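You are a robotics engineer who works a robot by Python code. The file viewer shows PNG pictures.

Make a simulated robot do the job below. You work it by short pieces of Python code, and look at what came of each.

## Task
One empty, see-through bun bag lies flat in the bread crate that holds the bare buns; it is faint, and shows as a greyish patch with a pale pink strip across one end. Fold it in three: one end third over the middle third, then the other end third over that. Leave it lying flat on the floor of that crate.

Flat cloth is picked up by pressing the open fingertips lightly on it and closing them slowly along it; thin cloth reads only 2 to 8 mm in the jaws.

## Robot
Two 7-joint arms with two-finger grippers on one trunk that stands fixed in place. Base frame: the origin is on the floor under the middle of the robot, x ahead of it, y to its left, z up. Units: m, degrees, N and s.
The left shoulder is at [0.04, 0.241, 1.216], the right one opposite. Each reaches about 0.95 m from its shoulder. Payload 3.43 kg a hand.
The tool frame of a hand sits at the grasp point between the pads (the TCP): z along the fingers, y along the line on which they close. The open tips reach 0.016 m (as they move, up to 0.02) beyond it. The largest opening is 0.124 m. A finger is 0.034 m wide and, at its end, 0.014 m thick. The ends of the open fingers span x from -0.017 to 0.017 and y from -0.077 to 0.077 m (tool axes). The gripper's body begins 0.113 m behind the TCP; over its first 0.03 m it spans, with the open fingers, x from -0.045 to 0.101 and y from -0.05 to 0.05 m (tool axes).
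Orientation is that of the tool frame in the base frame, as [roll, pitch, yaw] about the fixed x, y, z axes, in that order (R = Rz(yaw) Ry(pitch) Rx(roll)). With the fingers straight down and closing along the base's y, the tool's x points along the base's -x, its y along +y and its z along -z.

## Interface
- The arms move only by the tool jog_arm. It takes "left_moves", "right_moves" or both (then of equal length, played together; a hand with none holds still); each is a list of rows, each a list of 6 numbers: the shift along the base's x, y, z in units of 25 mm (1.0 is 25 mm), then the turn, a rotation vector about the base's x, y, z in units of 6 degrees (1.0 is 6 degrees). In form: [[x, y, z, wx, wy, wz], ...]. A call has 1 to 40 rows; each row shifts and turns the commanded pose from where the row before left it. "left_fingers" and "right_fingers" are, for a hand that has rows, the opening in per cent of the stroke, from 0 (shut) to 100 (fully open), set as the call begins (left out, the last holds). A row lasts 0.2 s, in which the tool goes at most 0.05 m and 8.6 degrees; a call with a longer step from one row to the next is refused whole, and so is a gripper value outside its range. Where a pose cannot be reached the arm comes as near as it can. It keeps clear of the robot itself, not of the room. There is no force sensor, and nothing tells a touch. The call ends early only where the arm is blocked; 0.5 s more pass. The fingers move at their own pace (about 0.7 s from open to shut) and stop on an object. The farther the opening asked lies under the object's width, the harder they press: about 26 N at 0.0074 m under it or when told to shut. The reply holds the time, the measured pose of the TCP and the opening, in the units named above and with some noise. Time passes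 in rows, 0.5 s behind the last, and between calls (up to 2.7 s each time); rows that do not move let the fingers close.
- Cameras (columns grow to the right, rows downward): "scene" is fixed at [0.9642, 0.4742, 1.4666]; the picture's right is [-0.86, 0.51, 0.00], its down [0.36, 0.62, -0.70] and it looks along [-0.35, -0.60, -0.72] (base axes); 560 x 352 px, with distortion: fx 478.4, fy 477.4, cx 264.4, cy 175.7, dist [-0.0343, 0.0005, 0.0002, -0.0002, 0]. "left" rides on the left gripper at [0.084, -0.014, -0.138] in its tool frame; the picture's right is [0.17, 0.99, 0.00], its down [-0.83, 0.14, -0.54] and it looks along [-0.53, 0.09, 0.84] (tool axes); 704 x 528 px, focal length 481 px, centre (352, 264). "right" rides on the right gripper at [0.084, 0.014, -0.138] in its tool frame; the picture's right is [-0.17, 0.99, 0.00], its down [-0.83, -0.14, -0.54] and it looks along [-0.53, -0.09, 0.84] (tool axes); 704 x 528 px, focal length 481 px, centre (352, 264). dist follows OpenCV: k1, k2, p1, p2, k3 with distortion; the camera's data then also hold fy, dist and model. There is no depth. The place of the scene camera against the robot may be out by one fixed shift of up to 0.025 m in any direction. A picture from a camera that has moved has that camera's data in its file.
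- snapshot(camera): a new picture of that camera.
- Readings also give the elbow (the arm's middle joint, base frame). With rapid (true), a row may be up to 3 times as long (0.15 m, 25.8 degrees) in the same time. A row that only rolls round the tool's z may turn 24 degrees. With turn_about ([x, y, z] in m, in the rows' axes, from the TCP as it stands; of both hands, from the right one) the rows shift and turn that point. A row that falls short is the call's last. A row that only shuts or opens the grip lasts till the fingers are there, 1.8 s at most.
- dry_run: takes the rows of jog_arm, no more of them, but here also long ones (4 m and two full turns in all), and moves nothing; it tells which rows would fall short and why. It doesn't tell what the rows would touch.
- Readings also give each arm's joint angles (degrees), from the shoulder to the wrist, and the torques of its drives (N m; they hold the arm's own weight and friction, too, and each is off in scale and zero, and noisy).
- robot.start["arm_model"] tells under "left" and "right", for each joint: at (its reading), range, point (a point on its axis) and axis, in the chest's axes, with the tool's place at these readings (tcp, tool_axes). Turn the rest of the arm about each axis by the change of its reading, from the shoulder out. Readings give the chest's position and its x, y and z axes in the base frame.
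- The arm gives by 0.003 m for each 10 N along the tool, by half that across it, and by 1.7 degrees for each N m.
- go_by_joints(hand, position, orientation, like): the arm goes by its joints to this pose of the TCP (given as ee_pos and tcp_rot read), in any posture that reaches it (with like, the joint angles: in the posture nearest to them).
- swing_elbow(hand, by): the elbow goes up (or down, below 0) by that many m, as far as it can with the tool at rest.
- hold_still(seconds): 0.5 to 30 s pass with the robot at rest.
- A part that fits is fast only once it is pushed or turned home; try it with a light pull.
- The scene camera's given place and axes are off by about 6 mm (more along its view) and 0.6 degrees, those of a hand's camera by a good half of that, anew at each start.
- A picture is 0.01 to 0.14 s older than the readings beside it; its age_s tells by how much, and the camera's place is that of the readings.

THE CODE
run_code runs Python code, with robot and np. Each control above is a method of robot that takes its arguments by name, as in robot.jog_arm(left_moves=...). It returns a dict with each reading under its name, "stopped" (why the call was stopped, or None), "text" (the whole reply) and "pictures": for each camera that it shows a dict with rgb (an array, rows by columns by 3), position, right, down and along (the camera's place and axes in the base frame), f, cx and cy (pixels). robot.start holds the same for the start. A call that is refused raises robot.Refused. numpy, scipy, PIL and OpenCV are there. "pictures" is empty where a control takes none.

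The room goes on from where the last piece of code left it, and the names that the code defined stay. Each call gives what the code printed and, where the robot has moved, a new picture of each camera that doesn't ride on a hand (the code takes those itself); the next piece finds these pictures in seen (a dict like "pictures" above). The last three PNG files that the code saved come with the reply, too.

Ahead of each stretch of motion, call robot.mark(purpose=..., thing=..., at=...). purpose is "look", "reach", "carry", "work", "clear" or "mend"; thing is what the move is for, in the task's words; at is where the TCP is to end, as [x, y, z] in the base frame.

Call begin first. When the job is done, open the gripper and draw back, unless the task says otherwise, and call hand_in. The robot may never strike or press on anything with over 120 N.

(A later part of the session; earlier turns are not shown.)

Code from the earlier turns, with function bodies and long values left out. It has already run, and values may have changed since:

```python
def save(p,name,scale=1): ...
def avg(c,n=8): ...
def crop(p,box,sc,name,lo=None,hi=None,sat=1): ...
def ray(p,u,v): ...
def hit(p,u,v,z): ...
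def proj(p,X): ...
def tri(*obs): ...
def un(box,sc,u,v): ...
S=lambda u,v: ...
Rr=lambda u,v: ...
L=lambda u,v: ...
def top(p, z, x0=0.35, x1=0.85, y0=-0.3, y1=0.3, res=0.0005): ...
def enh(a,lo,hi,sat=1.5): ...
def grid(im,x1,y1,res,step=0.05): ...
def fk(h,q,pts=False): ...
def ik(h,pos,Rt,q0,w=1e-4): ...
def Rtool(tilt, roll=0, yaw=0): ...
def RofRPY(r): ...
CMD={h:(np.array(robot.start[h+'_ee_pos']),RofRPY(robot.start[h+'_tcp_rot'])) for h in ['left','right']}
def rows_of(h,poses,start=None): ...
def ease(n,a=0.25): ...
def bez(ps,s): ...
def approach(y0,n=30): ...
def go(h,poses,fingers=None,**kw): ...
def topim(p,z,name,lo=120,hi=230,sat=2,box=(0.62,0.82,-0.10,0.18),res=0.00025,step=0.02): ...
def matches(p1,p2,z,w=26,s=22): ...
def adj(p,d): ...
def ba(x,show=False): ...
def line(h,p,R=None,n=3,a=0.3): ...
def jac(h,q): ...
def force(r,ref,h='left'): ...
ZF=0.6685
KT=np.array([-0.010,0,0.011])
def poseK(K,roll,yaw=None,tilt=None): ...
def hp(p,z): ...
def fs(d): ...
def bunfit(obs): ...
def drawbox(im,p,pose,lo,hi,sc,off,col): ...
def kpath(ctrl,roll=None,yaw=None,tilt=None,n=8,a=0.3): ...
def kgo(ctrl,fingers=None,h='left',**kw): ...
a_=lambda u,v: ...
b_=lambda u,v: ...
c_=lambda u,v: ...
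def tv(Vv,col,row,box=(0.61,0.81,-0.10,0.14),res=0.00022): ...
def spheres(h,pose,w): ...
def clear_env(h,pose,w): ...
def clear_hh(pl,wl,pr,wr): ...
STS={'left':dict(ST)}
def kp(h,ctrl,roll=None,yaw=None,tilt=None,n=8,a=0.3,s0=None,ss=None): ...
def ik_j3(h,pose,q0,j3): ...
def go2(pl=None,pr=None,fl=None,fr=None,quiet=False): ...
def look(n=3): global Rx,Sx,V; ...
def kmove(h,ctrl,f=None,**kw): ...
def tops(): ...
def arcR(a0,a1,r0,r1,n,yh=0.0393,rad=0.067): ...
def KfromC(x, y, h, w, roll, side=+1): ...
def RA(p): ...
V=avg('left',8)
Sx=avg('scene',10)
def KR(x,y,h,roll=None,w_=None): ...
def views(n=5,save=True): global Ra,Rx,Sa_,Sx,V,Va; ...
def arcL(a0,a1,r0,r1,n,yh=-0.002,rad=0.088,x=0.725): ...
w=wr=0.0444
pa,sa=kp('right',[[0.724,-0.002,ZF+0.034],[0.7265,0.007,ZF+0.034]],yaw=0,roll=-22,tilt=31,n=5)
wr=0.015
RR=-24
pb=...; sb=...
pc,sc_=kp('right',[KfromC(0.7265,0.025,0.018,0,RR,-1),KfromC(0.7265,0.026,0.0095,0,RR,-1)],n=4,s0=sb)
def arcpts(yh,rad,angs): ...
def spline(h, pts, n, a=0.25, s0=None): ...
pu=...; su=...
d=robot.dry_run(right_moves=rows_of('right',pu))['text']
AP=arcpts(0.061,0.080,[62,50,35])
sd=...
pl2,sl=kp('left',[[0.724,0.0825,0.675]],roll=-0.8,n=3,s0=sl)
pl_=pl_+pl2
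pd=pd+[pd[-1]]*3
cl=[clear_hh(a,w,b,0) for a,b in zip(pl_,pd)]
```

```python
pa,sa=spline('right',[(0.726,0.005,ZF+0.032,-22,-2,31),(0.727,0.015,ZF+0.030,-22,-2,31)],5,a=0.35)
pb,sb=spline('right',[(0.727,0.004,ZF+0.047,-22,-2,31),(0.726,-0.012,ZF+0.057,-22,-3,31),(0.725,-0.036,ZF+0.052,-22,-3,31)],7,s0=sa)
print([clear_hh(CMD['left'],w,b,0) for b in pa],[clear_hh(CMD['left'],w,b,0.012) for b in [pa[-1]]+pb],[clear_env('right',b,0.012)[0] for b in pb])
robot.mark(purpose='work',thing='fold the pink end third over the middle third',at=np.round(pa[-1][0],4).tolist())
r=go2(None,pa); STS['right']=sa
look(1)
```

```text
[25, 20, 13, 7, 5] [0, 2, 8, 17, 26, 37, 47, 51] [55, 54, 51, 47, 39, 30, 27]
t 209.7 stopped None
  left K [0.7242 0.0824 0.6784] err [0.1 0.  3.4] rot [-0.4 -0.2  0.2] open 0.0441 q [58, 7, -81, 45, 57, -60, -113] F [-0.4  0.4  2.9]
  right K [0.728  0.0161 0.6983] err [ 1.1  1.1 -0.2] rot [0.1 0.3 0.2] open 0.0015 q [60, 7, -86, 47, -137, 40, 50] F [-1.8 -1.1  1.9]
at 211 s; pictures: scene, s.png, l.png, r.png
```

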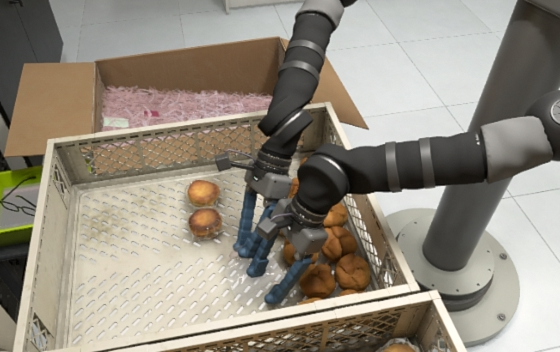

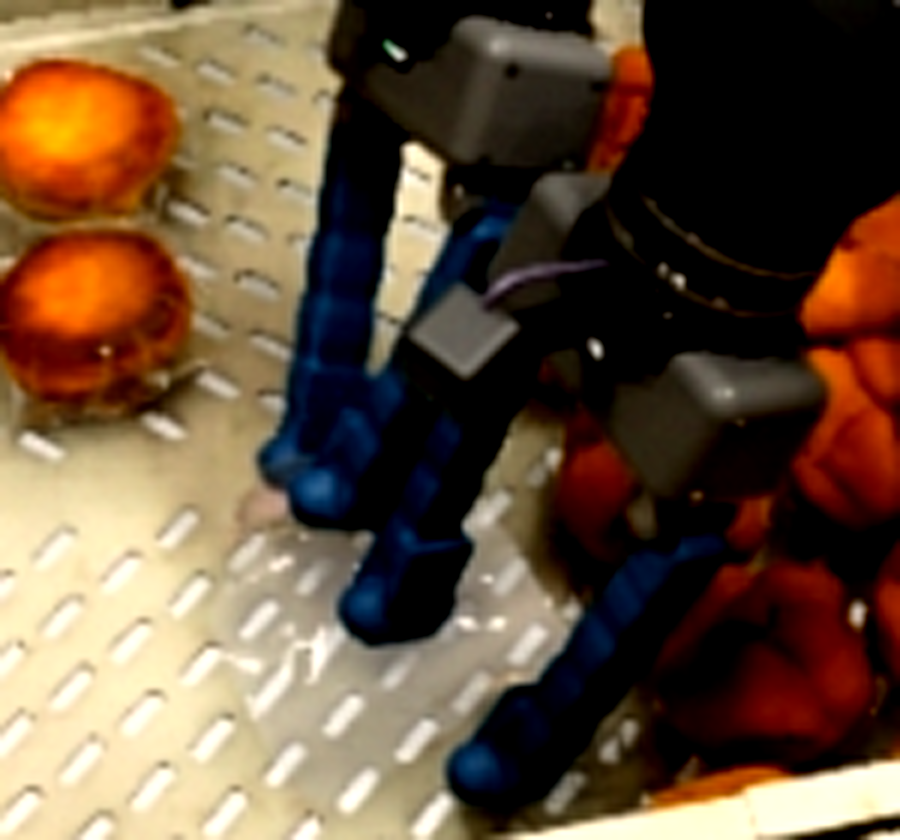

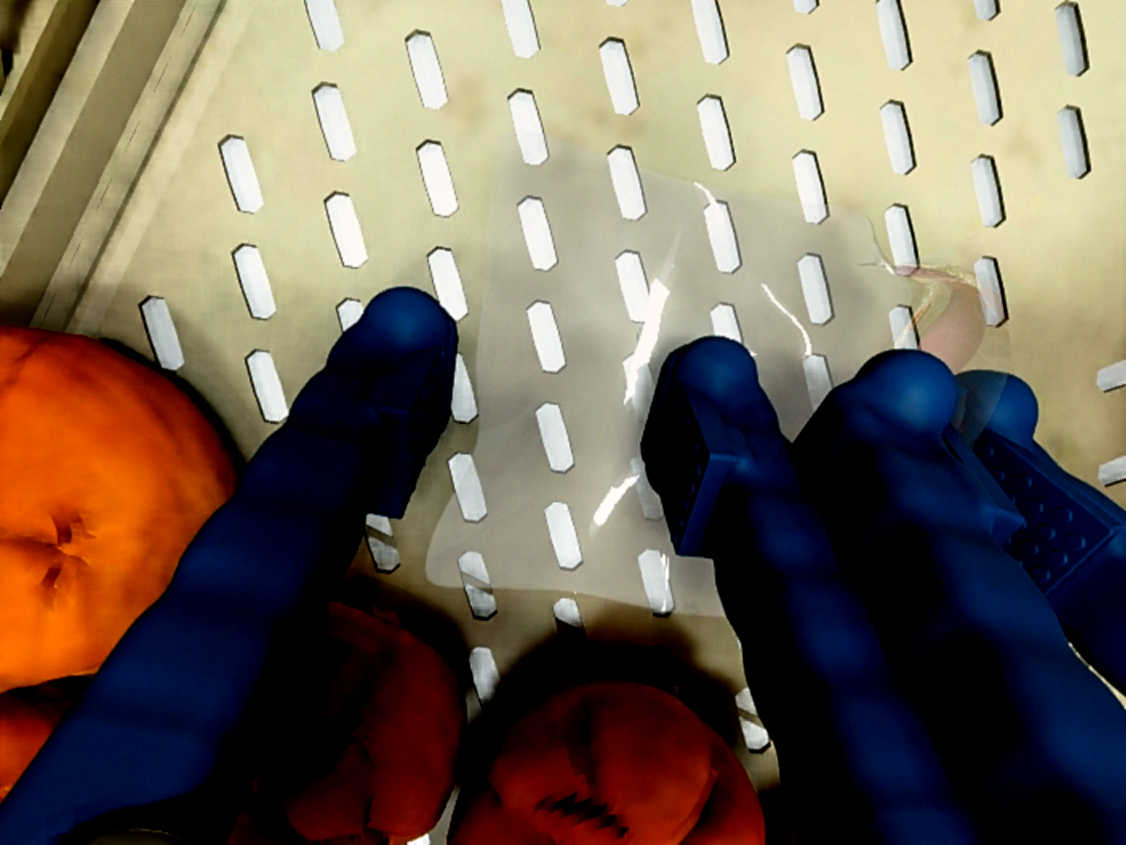

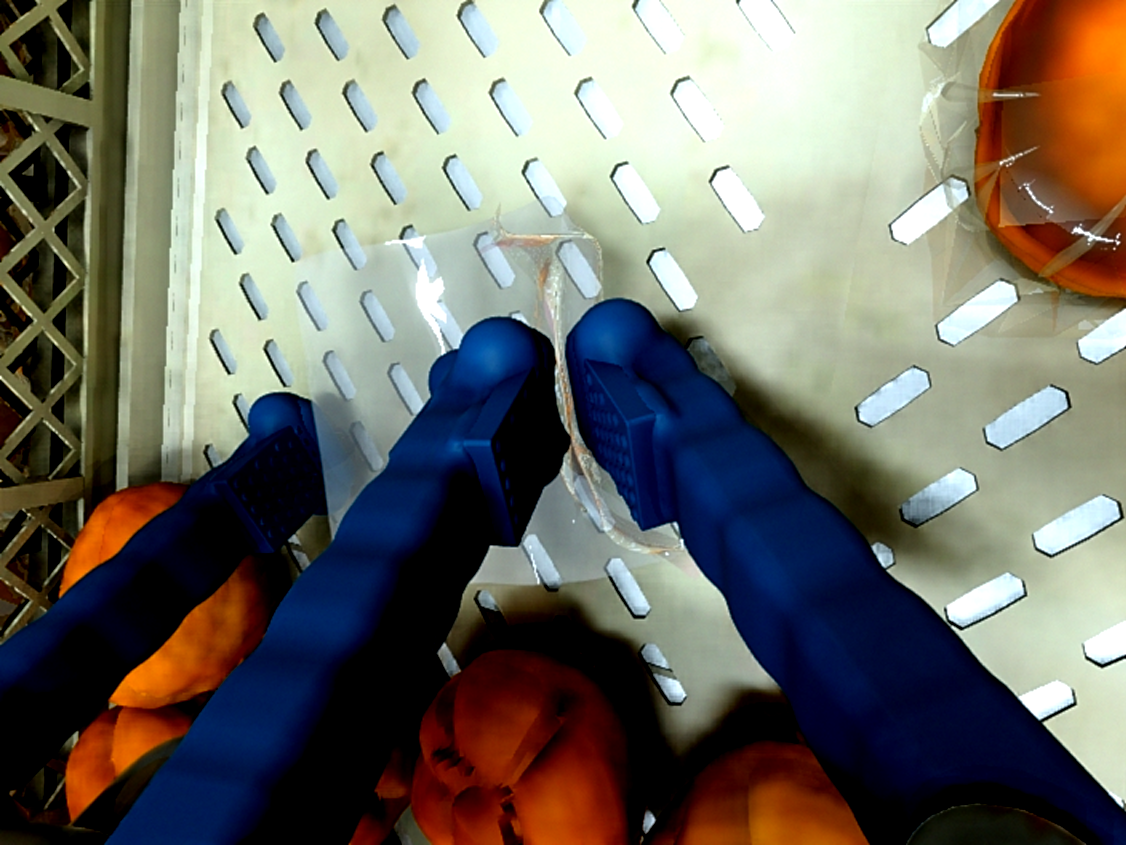

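```python
robot.mark(purpose='reach',thing='back of the pink end third',at=[0.728,-0.04,0.733])
pa,sa=kp('right',[[0.727,0.011,ZF+0.031]],n=1)
pb,sb=spline('right',[(0.727,0.003,ZF+0.047,-22,-2,31),(0.726,-0.012,ZF+0.058,-22,-3,31),(0.724,-0.040,ZF+0.056,-22,-3,31)],8,s0=sa)
r=go2(None,pa,quiet=True); r=go2(None,[pa[-1]]+pb,fr=9,quiet=True); STS['right']=sb
look(3); 
```

```text
t 212.2 stopped None
  right K [0.7279 0.0118 0.6985] err [ 1.   0.8 -1. ] rot [0.1 0.3 0.2] open 0.0015 q [60, 8, -86, 48, -137, 40, 50] F [-0.1  0.2 -0.3]
t 215.2 stopped None
  right K [ 0.7248 -0.0399  0.7219] err [ 0.9  0.1 -2.6] rot [ 0.   0.2 -0. ] open 0.0107 q [62, 17, -88, 60, -138, 42, 54] F [-1.2  0.5  0.5]
at 215 s; pictures: scene, s.png, l.png, r.png
```

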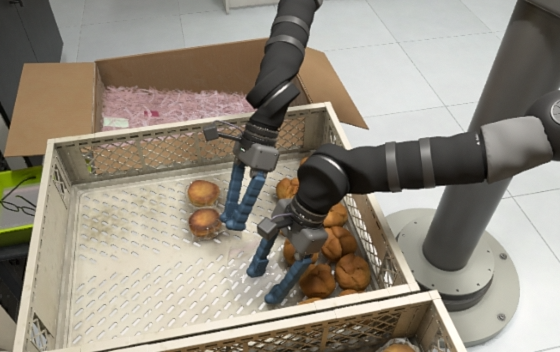

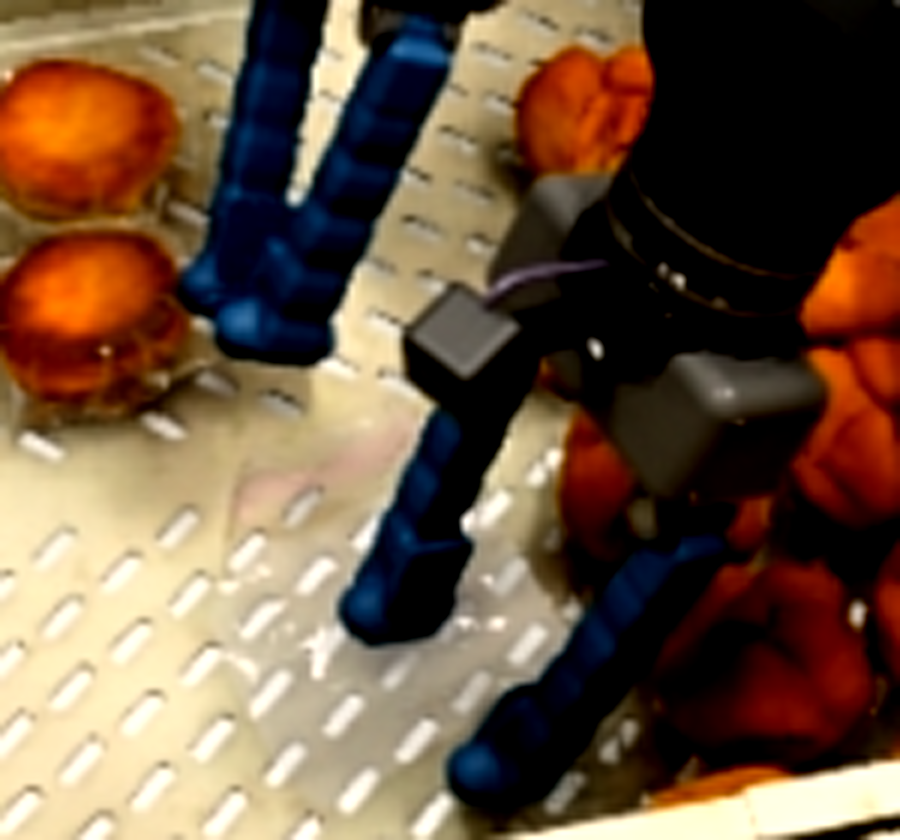

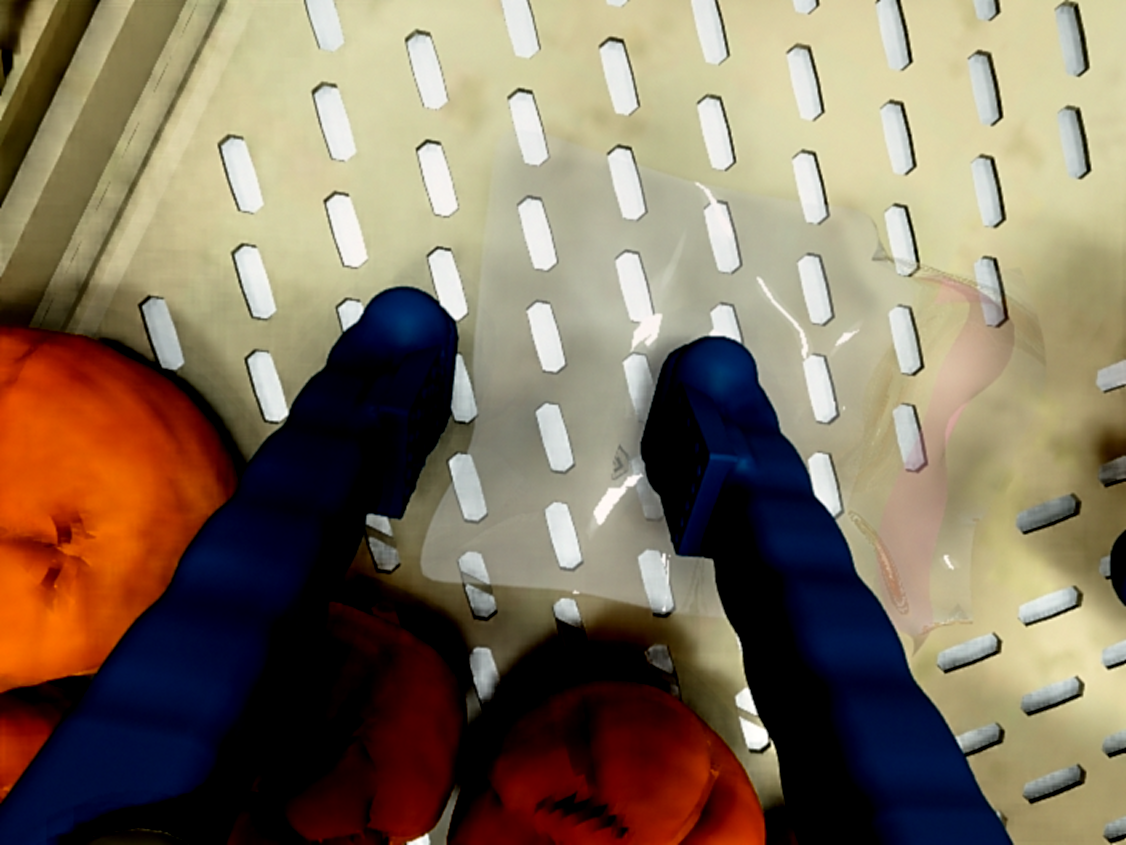

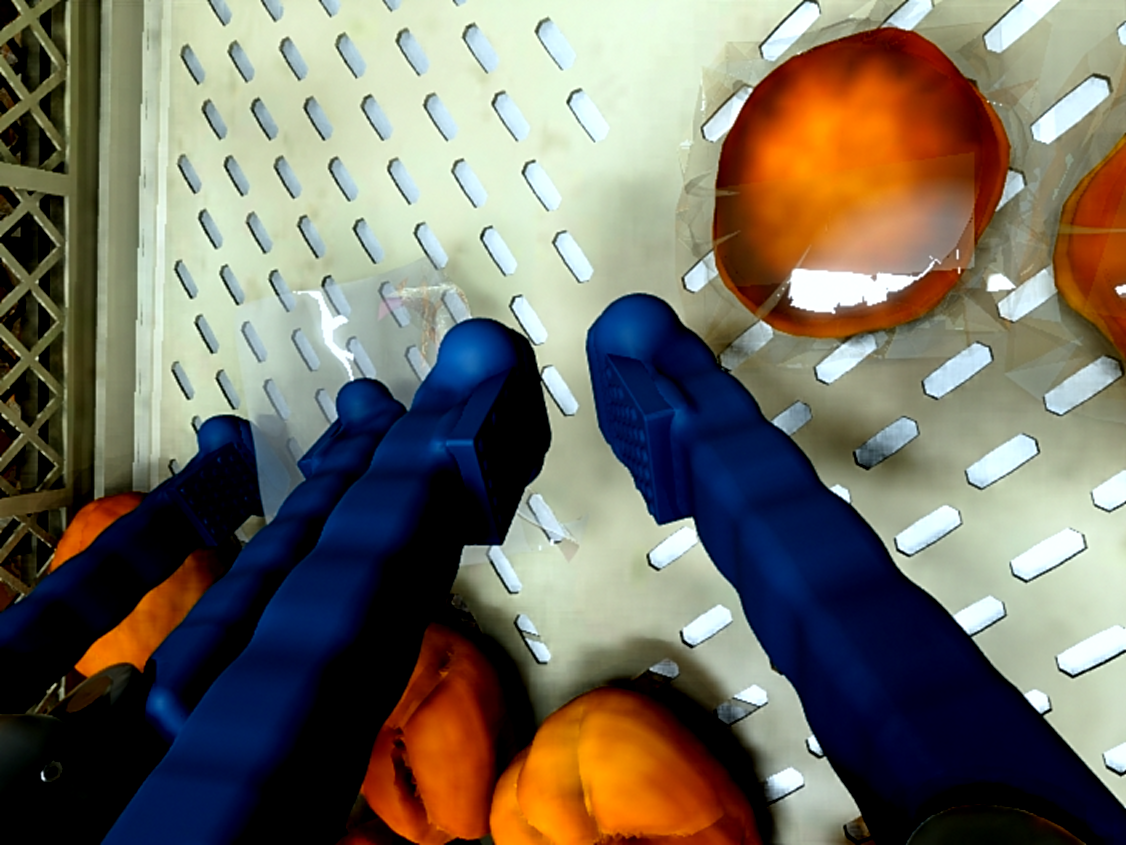

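```python
views(6)
```

```text
cams [0.738  0.0955 0.8526] [ 0.7237 -0.1203  0.8817]
at 215 s; pictures: t1.png, t2.png, t3.png
```

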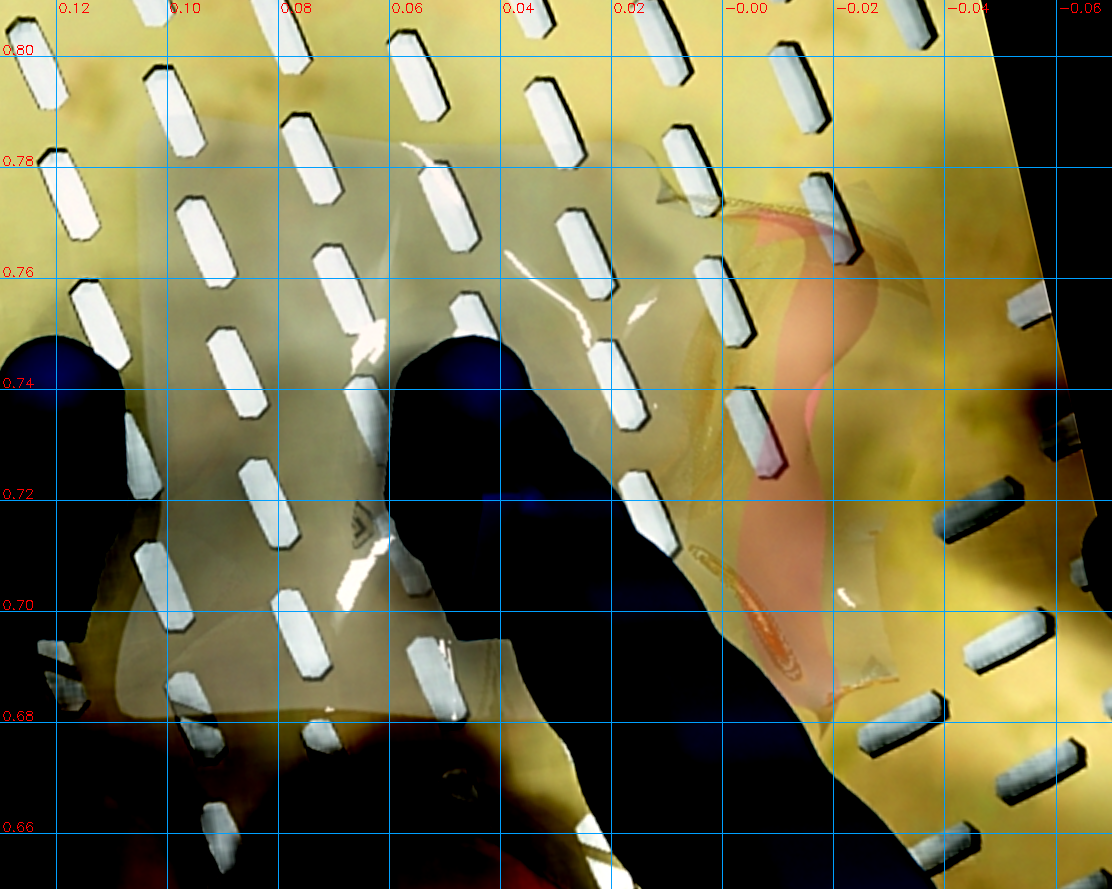

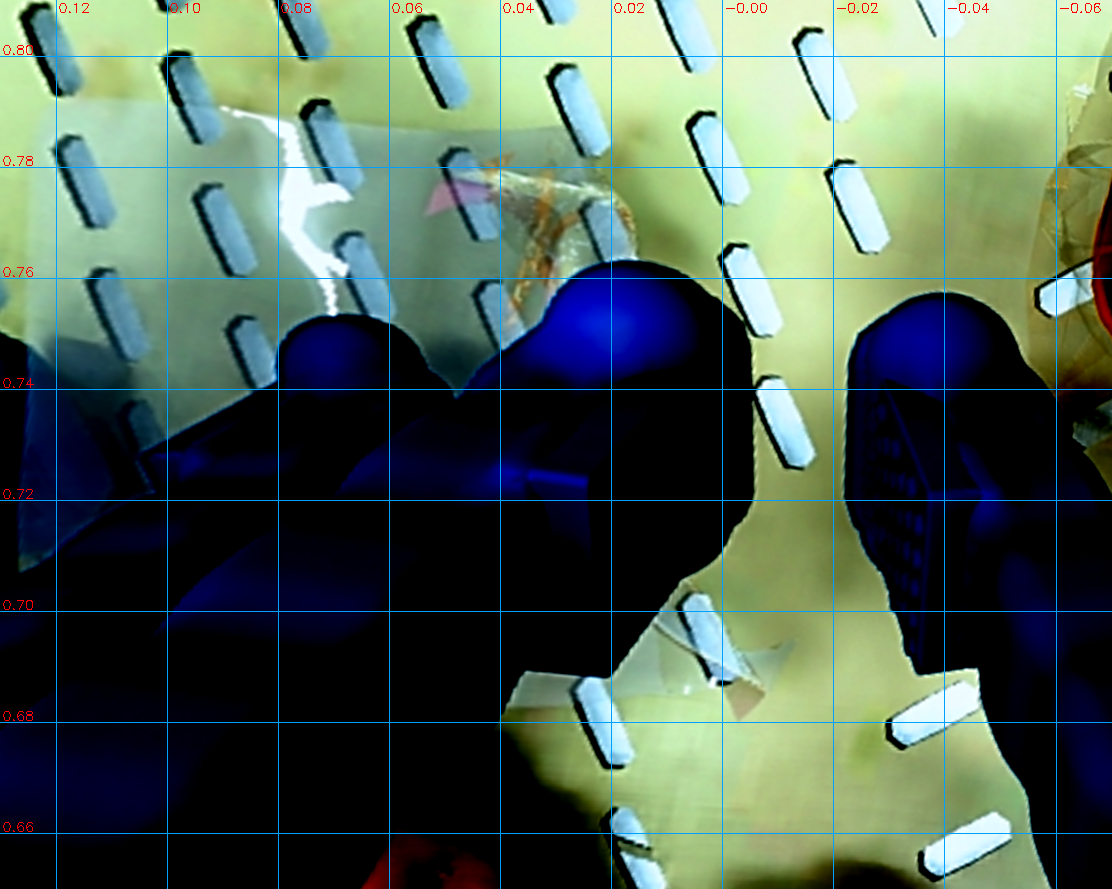

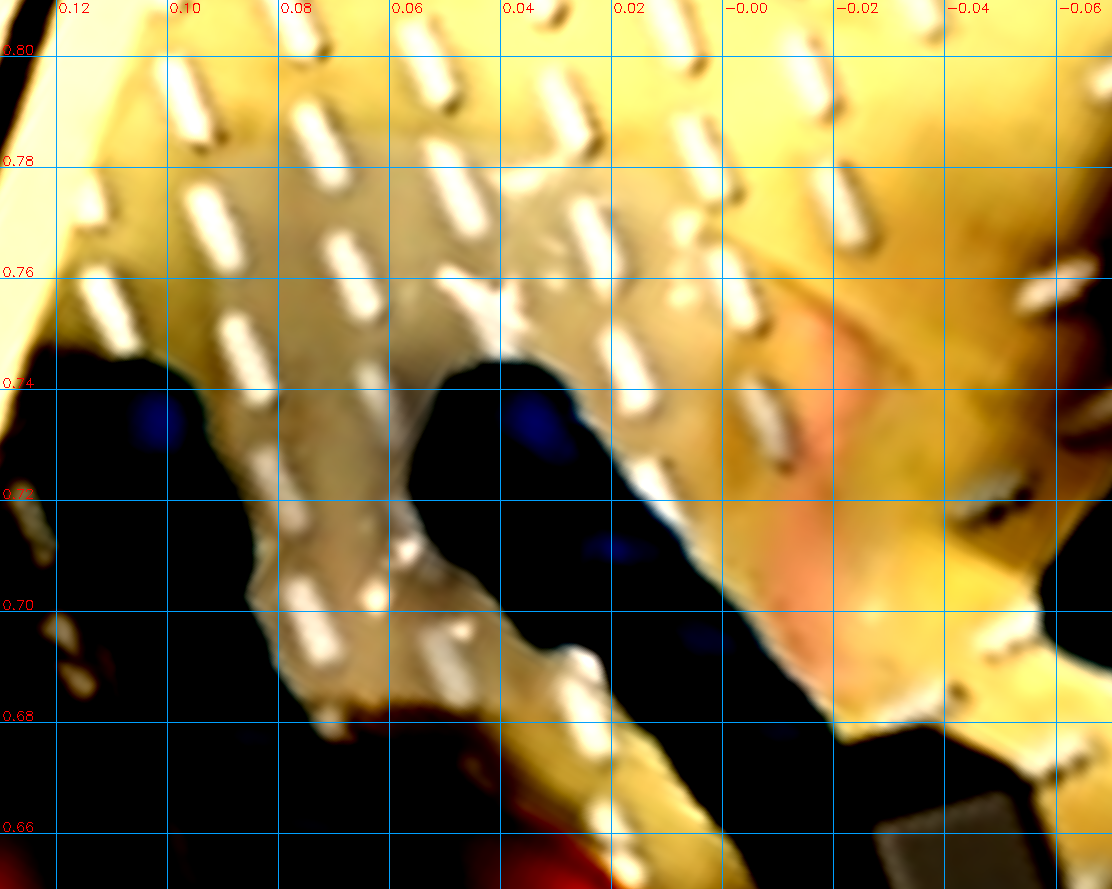

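```python
print(STS); 
look(4)
```

```text
{'left': {'K': array([0.724 , 0.0825, 0.675 ]), 'roll': -0.8, 'yaw': 0, 'tilt': 28}, 'right': {'K': array([ 0.724 , -0.04  ,  0.7245]), 'roll': np.float64(-22.0), 'yaw': np.float64(-3.0), 'tilt': np.float64(31.0)}}
at 215 s; pictures: s.png, l.png, r.png
```

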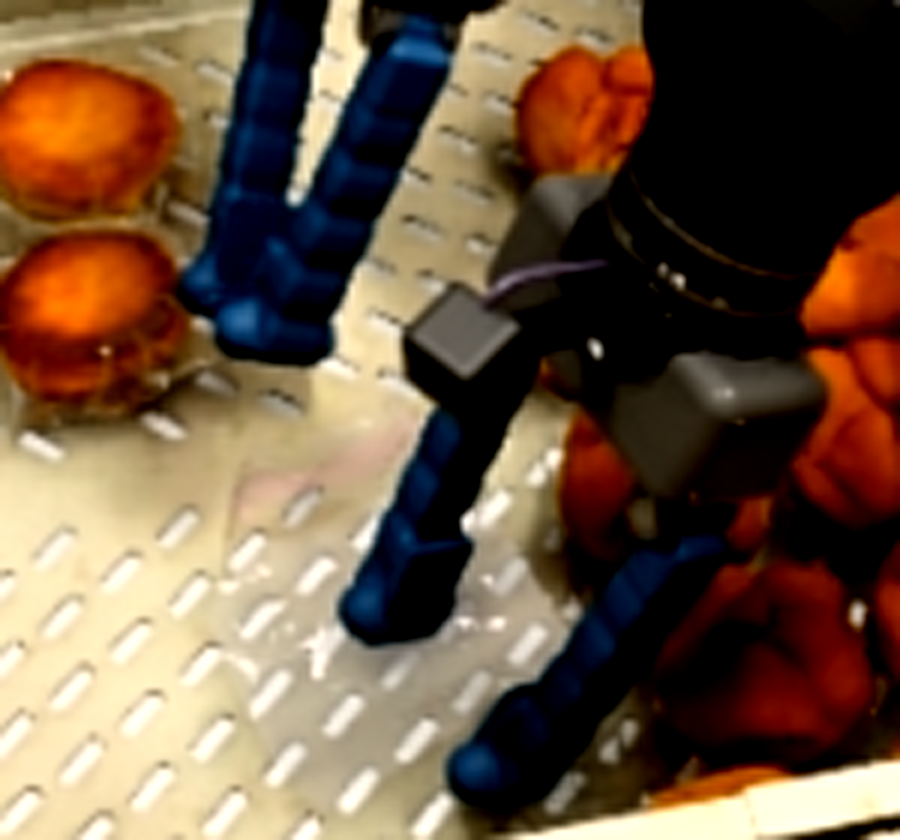

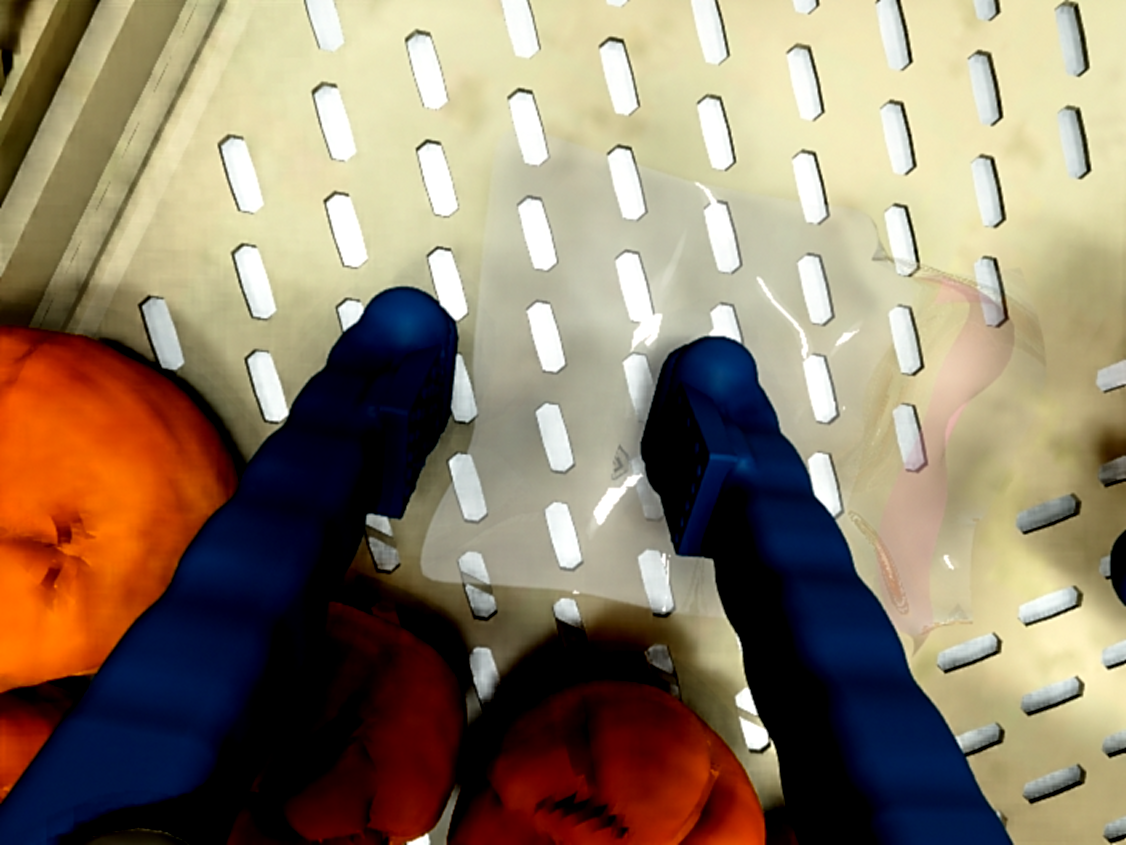

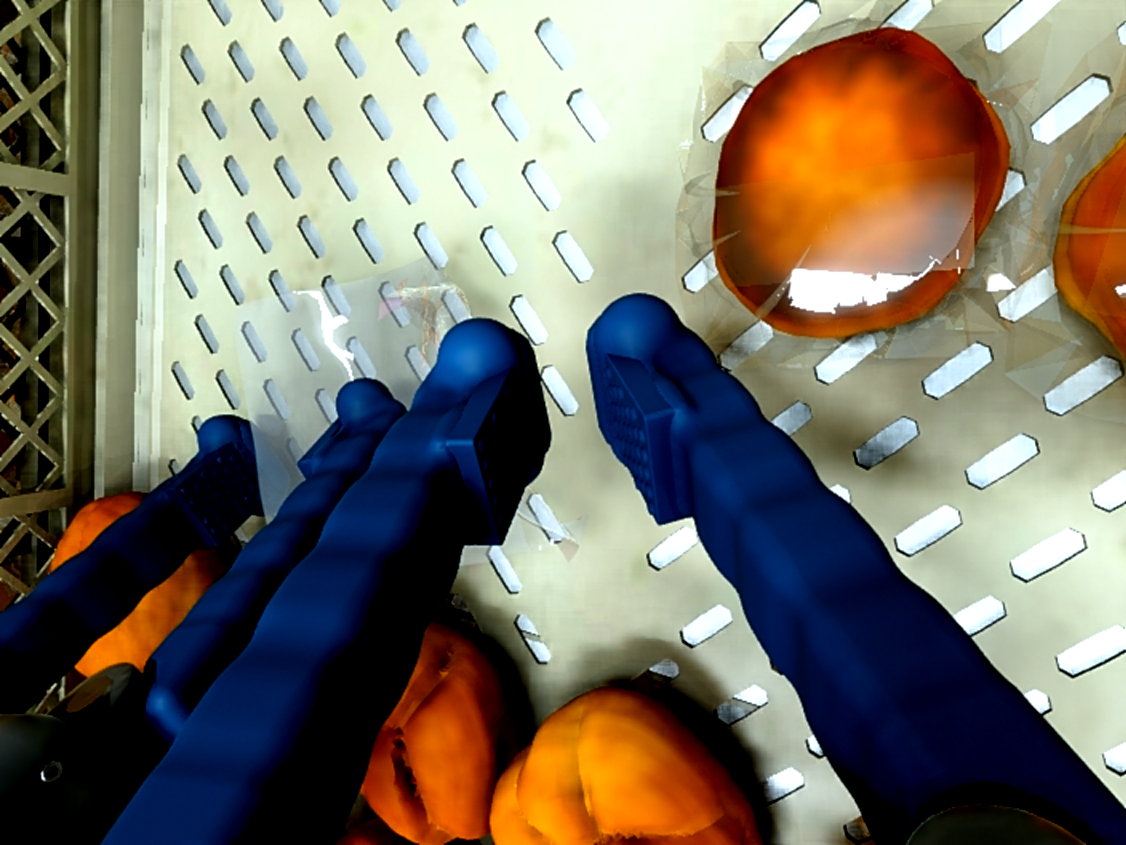

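```python
views(5)
print(KT)
```

```text
cams [0.738  0.0955 0.8526] [ 0.7237 -0.1203  0.8817]
[-0.01   0.     0.011]
at 215 s; pictures: t1.png, t2.png, t3.png
```

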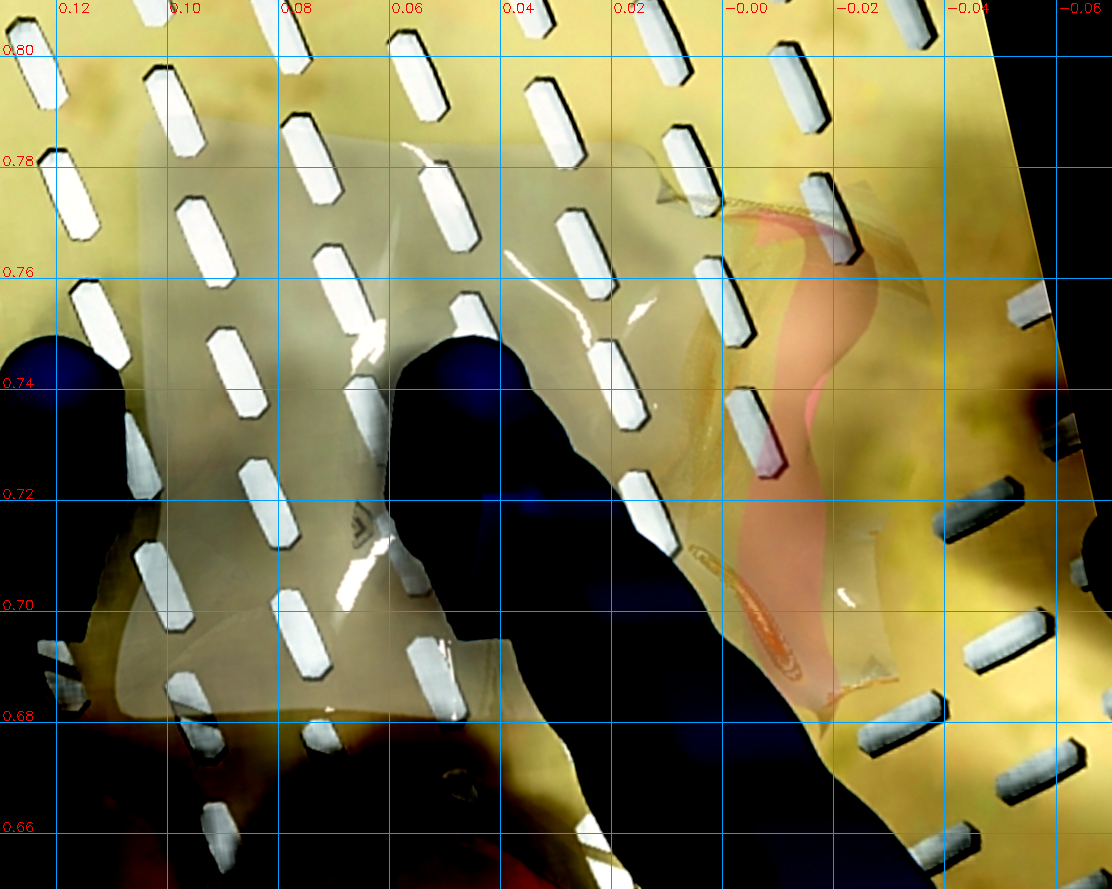

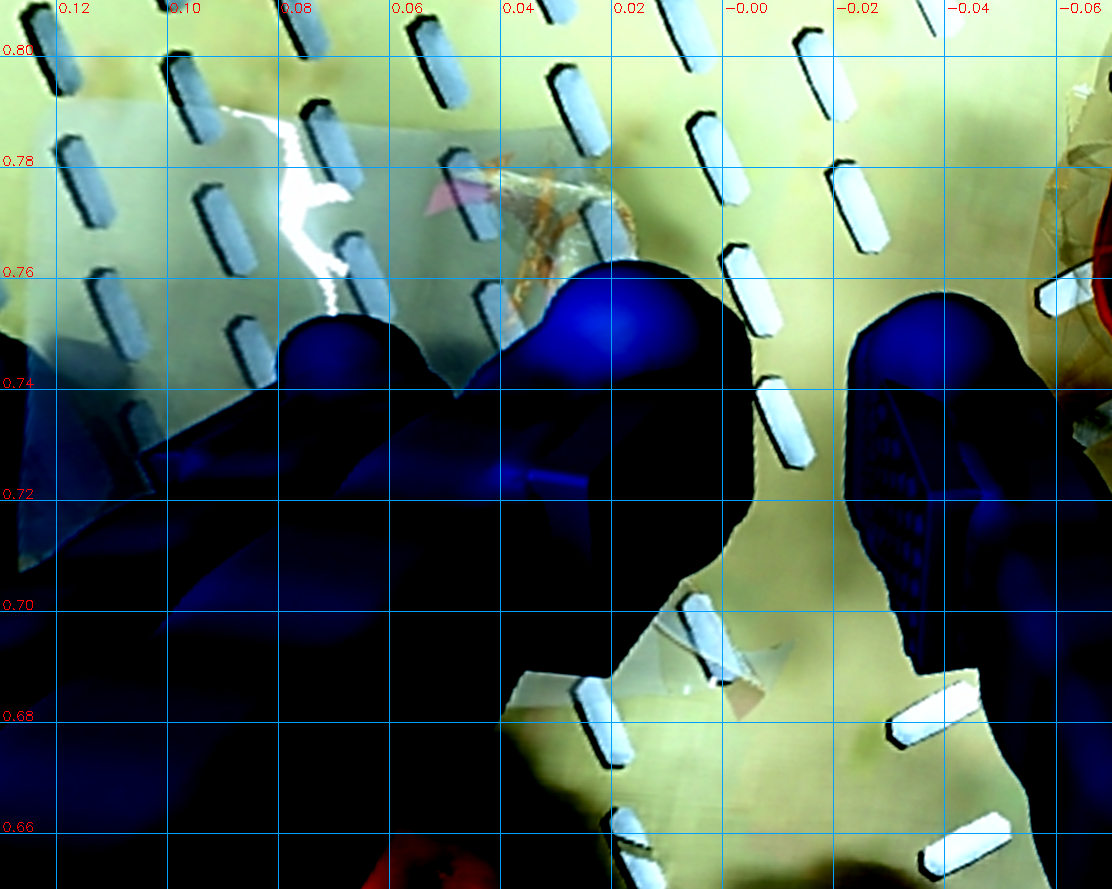

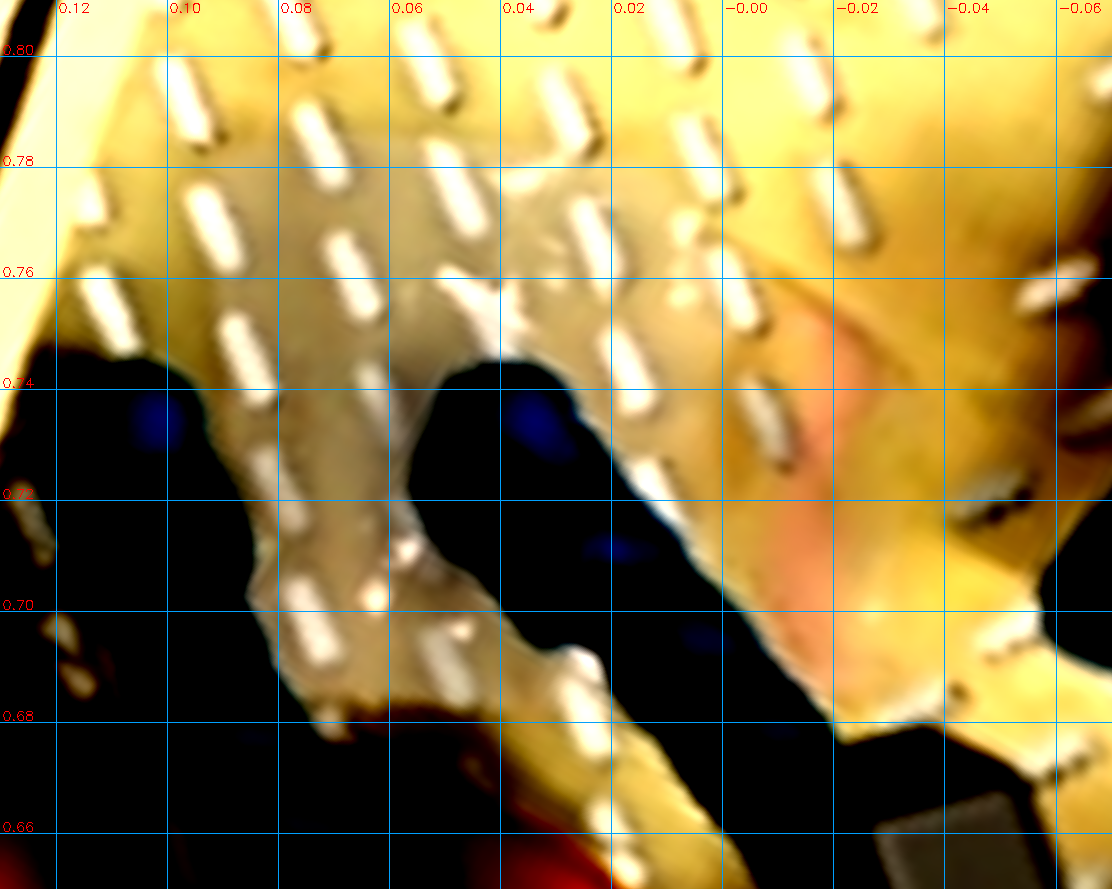

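```python
def CR(x,y,h,roll,yaw=-3,tilt=31,w=0.0,side=1): return tuple(KfromC(x,y,h/1000,w,roll,side))+(roll,yaw,tilt)
pts=[CR(0.721,-0.022,40,-23),CR(0.720,-0.014,28,-24),CR(0.720,0.003,26,-24),CR(0.720,0.013,24,-24),CR(0.720,0.019,20.5,-24)]
ps,st=spline('right',pts,14)
print(min(clear_hh(CMD['left'],w,p,0.0) for p in ps), np.min([clear_env('right',p,0.005) for p in ps],axis=0))
d=robot.dry_run(right_moves=rows_of('right',ps)); print(d['text'])
robot.mark(purpose='work',thing='pink end third of the bun bag',at=list(map(float,ps[-1][0])))
r=go2(None,ps,None,0); STS['right']=st
views(4); crop(V,(250,50,704,450),2.4,'t3.png',90,240,2.2)
```

```text
10 [26.  82.   5.7]
every row is in reach
t 218.7 stopped None
  left K [0.7242 0.0824 0.6784] err [0.1 0.  3.4] rot [-0.4 -0.2  0.2] open 0.0442 q [58, 7, -81, 45, 57, -60, -113] F [-0.3 -0.   3.2]
  right K [0.7215 0.0128 0.6838] err [ 1.5  0.7 -1.4] rot [-0.2  0.1 -0.1] open 0.0 q [58, 8, -86, 48, -138, 37, 54] F [-2.1 -1.4  2.5]
cams [0.738  0.0954 0.8526] [ 0.7194 -0.0731  0.8425]
at 219 s; pictures: scene, t1.png, t2.png, t3.png
```

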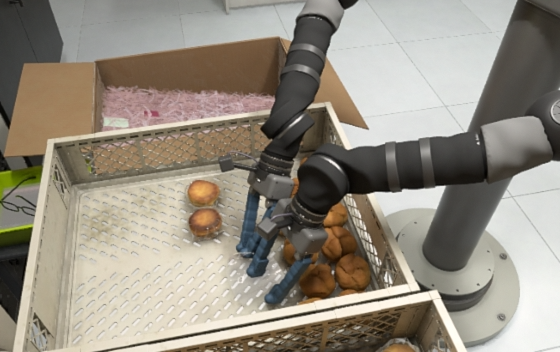

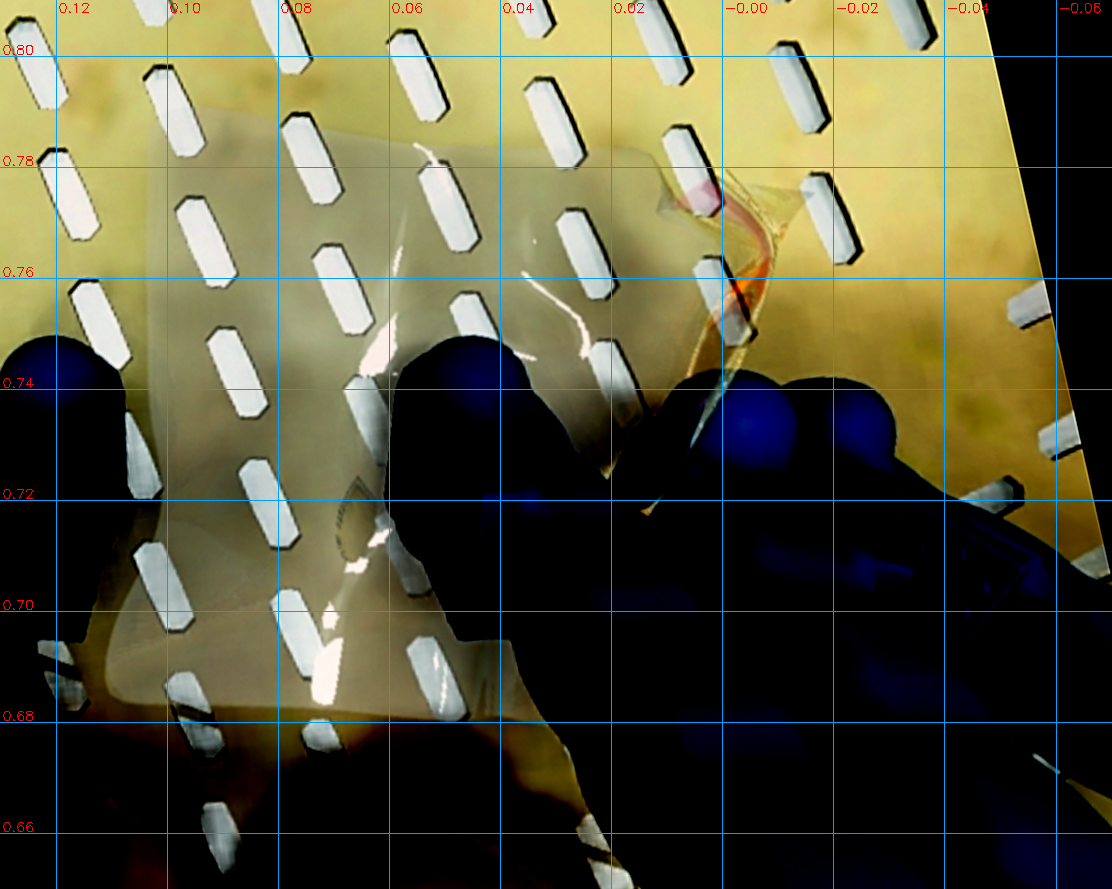

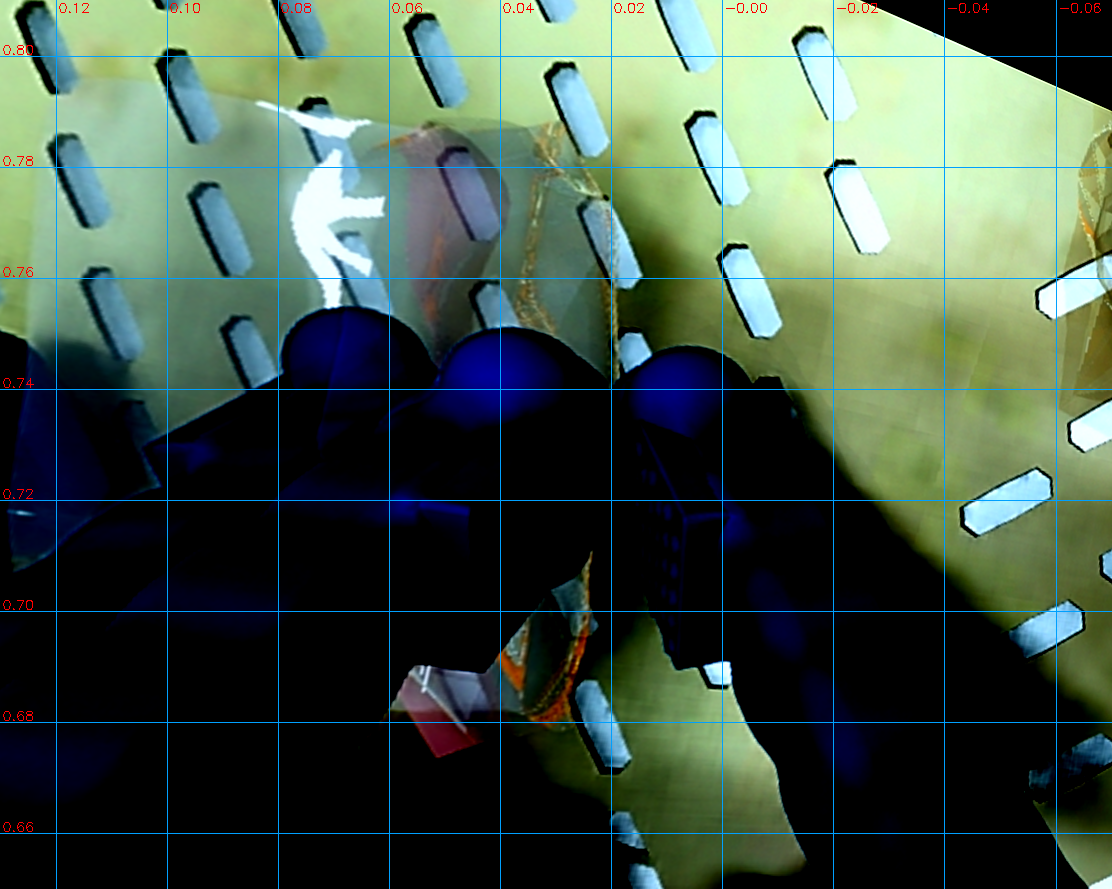

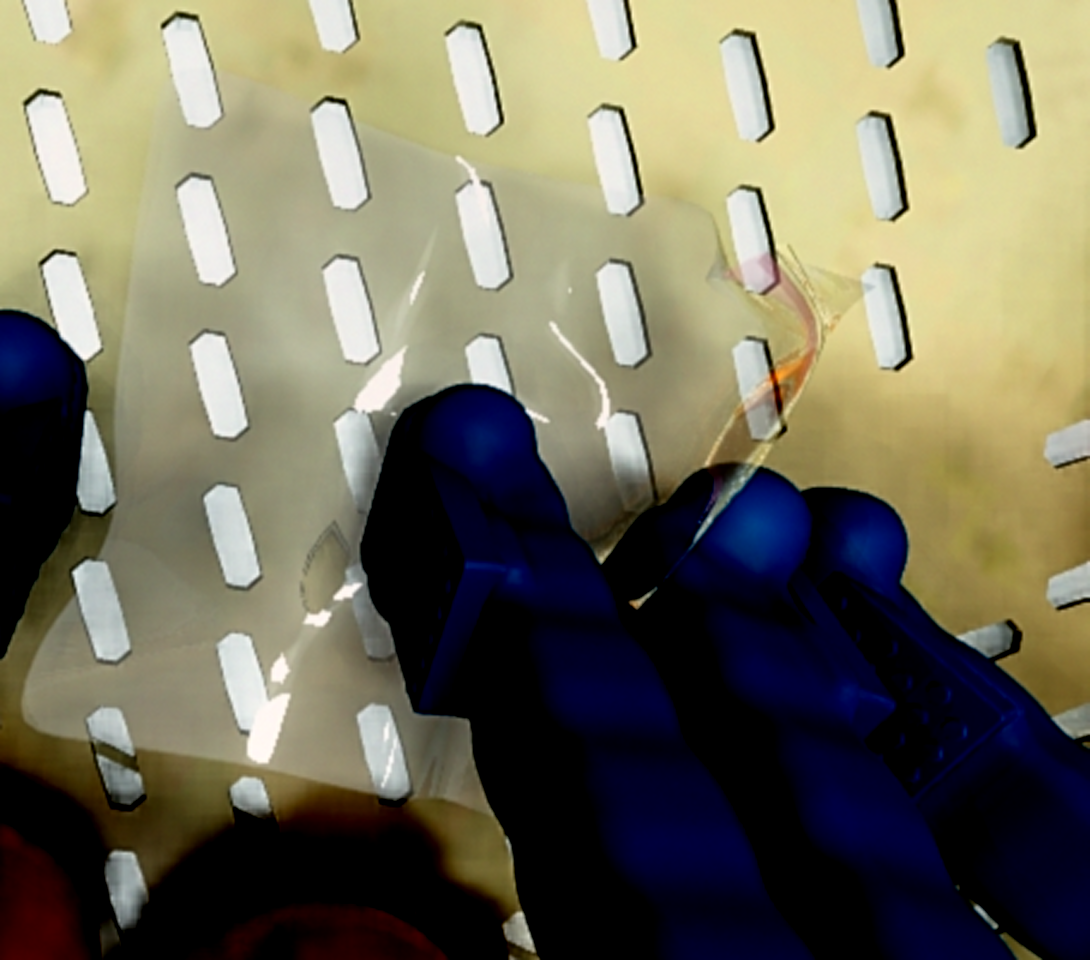

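```python
ps,st=spline('right',[CR(0.720,0.0185,17,-23.5),CR(0.720,0.0175,14.3,-23)],5)
print(min(clear_hh(CMD['left'],w,p,0.0) for p in ps), np.min([clear_env('right',p,0.0) for p in ps],axis=0))
robot.mark(purpose='work',thing='pink end third of the bun bag',at=list(map(float,ps[-1][0])))
r=go2(None,ps,None,None); STS['right']=st
views(4); crop(Sx,(190,170,340,310),6,'t3.png',70,235,1.8)
```

```text
10 [44.  80.   0.8]
t 220.3 stopped None
  left K [0.7242 0.0824 0.6784] err [0.1 0.  3.4] rot [-0.4 -0.2  0.2] open 0.0442 q [58, 7, -81, 45, 57, -60, -113] F [-0.8 -0.   4.1]
  right K [0.7195 0.0104 0.679 ] err [-0.5 -0.2 -0.1] rot [-0.   0.  -0.2] open 0.0 q [58, 8, -87, 47, -139, 37, 54] F [-1.1 -0.4  2.1]
cams [0.738  0.0954 0.8526] [ 0.7175 -0.0734  0.835 ]
at 220 s; pictures: scene, t1.png, t2.png, t3.png
```

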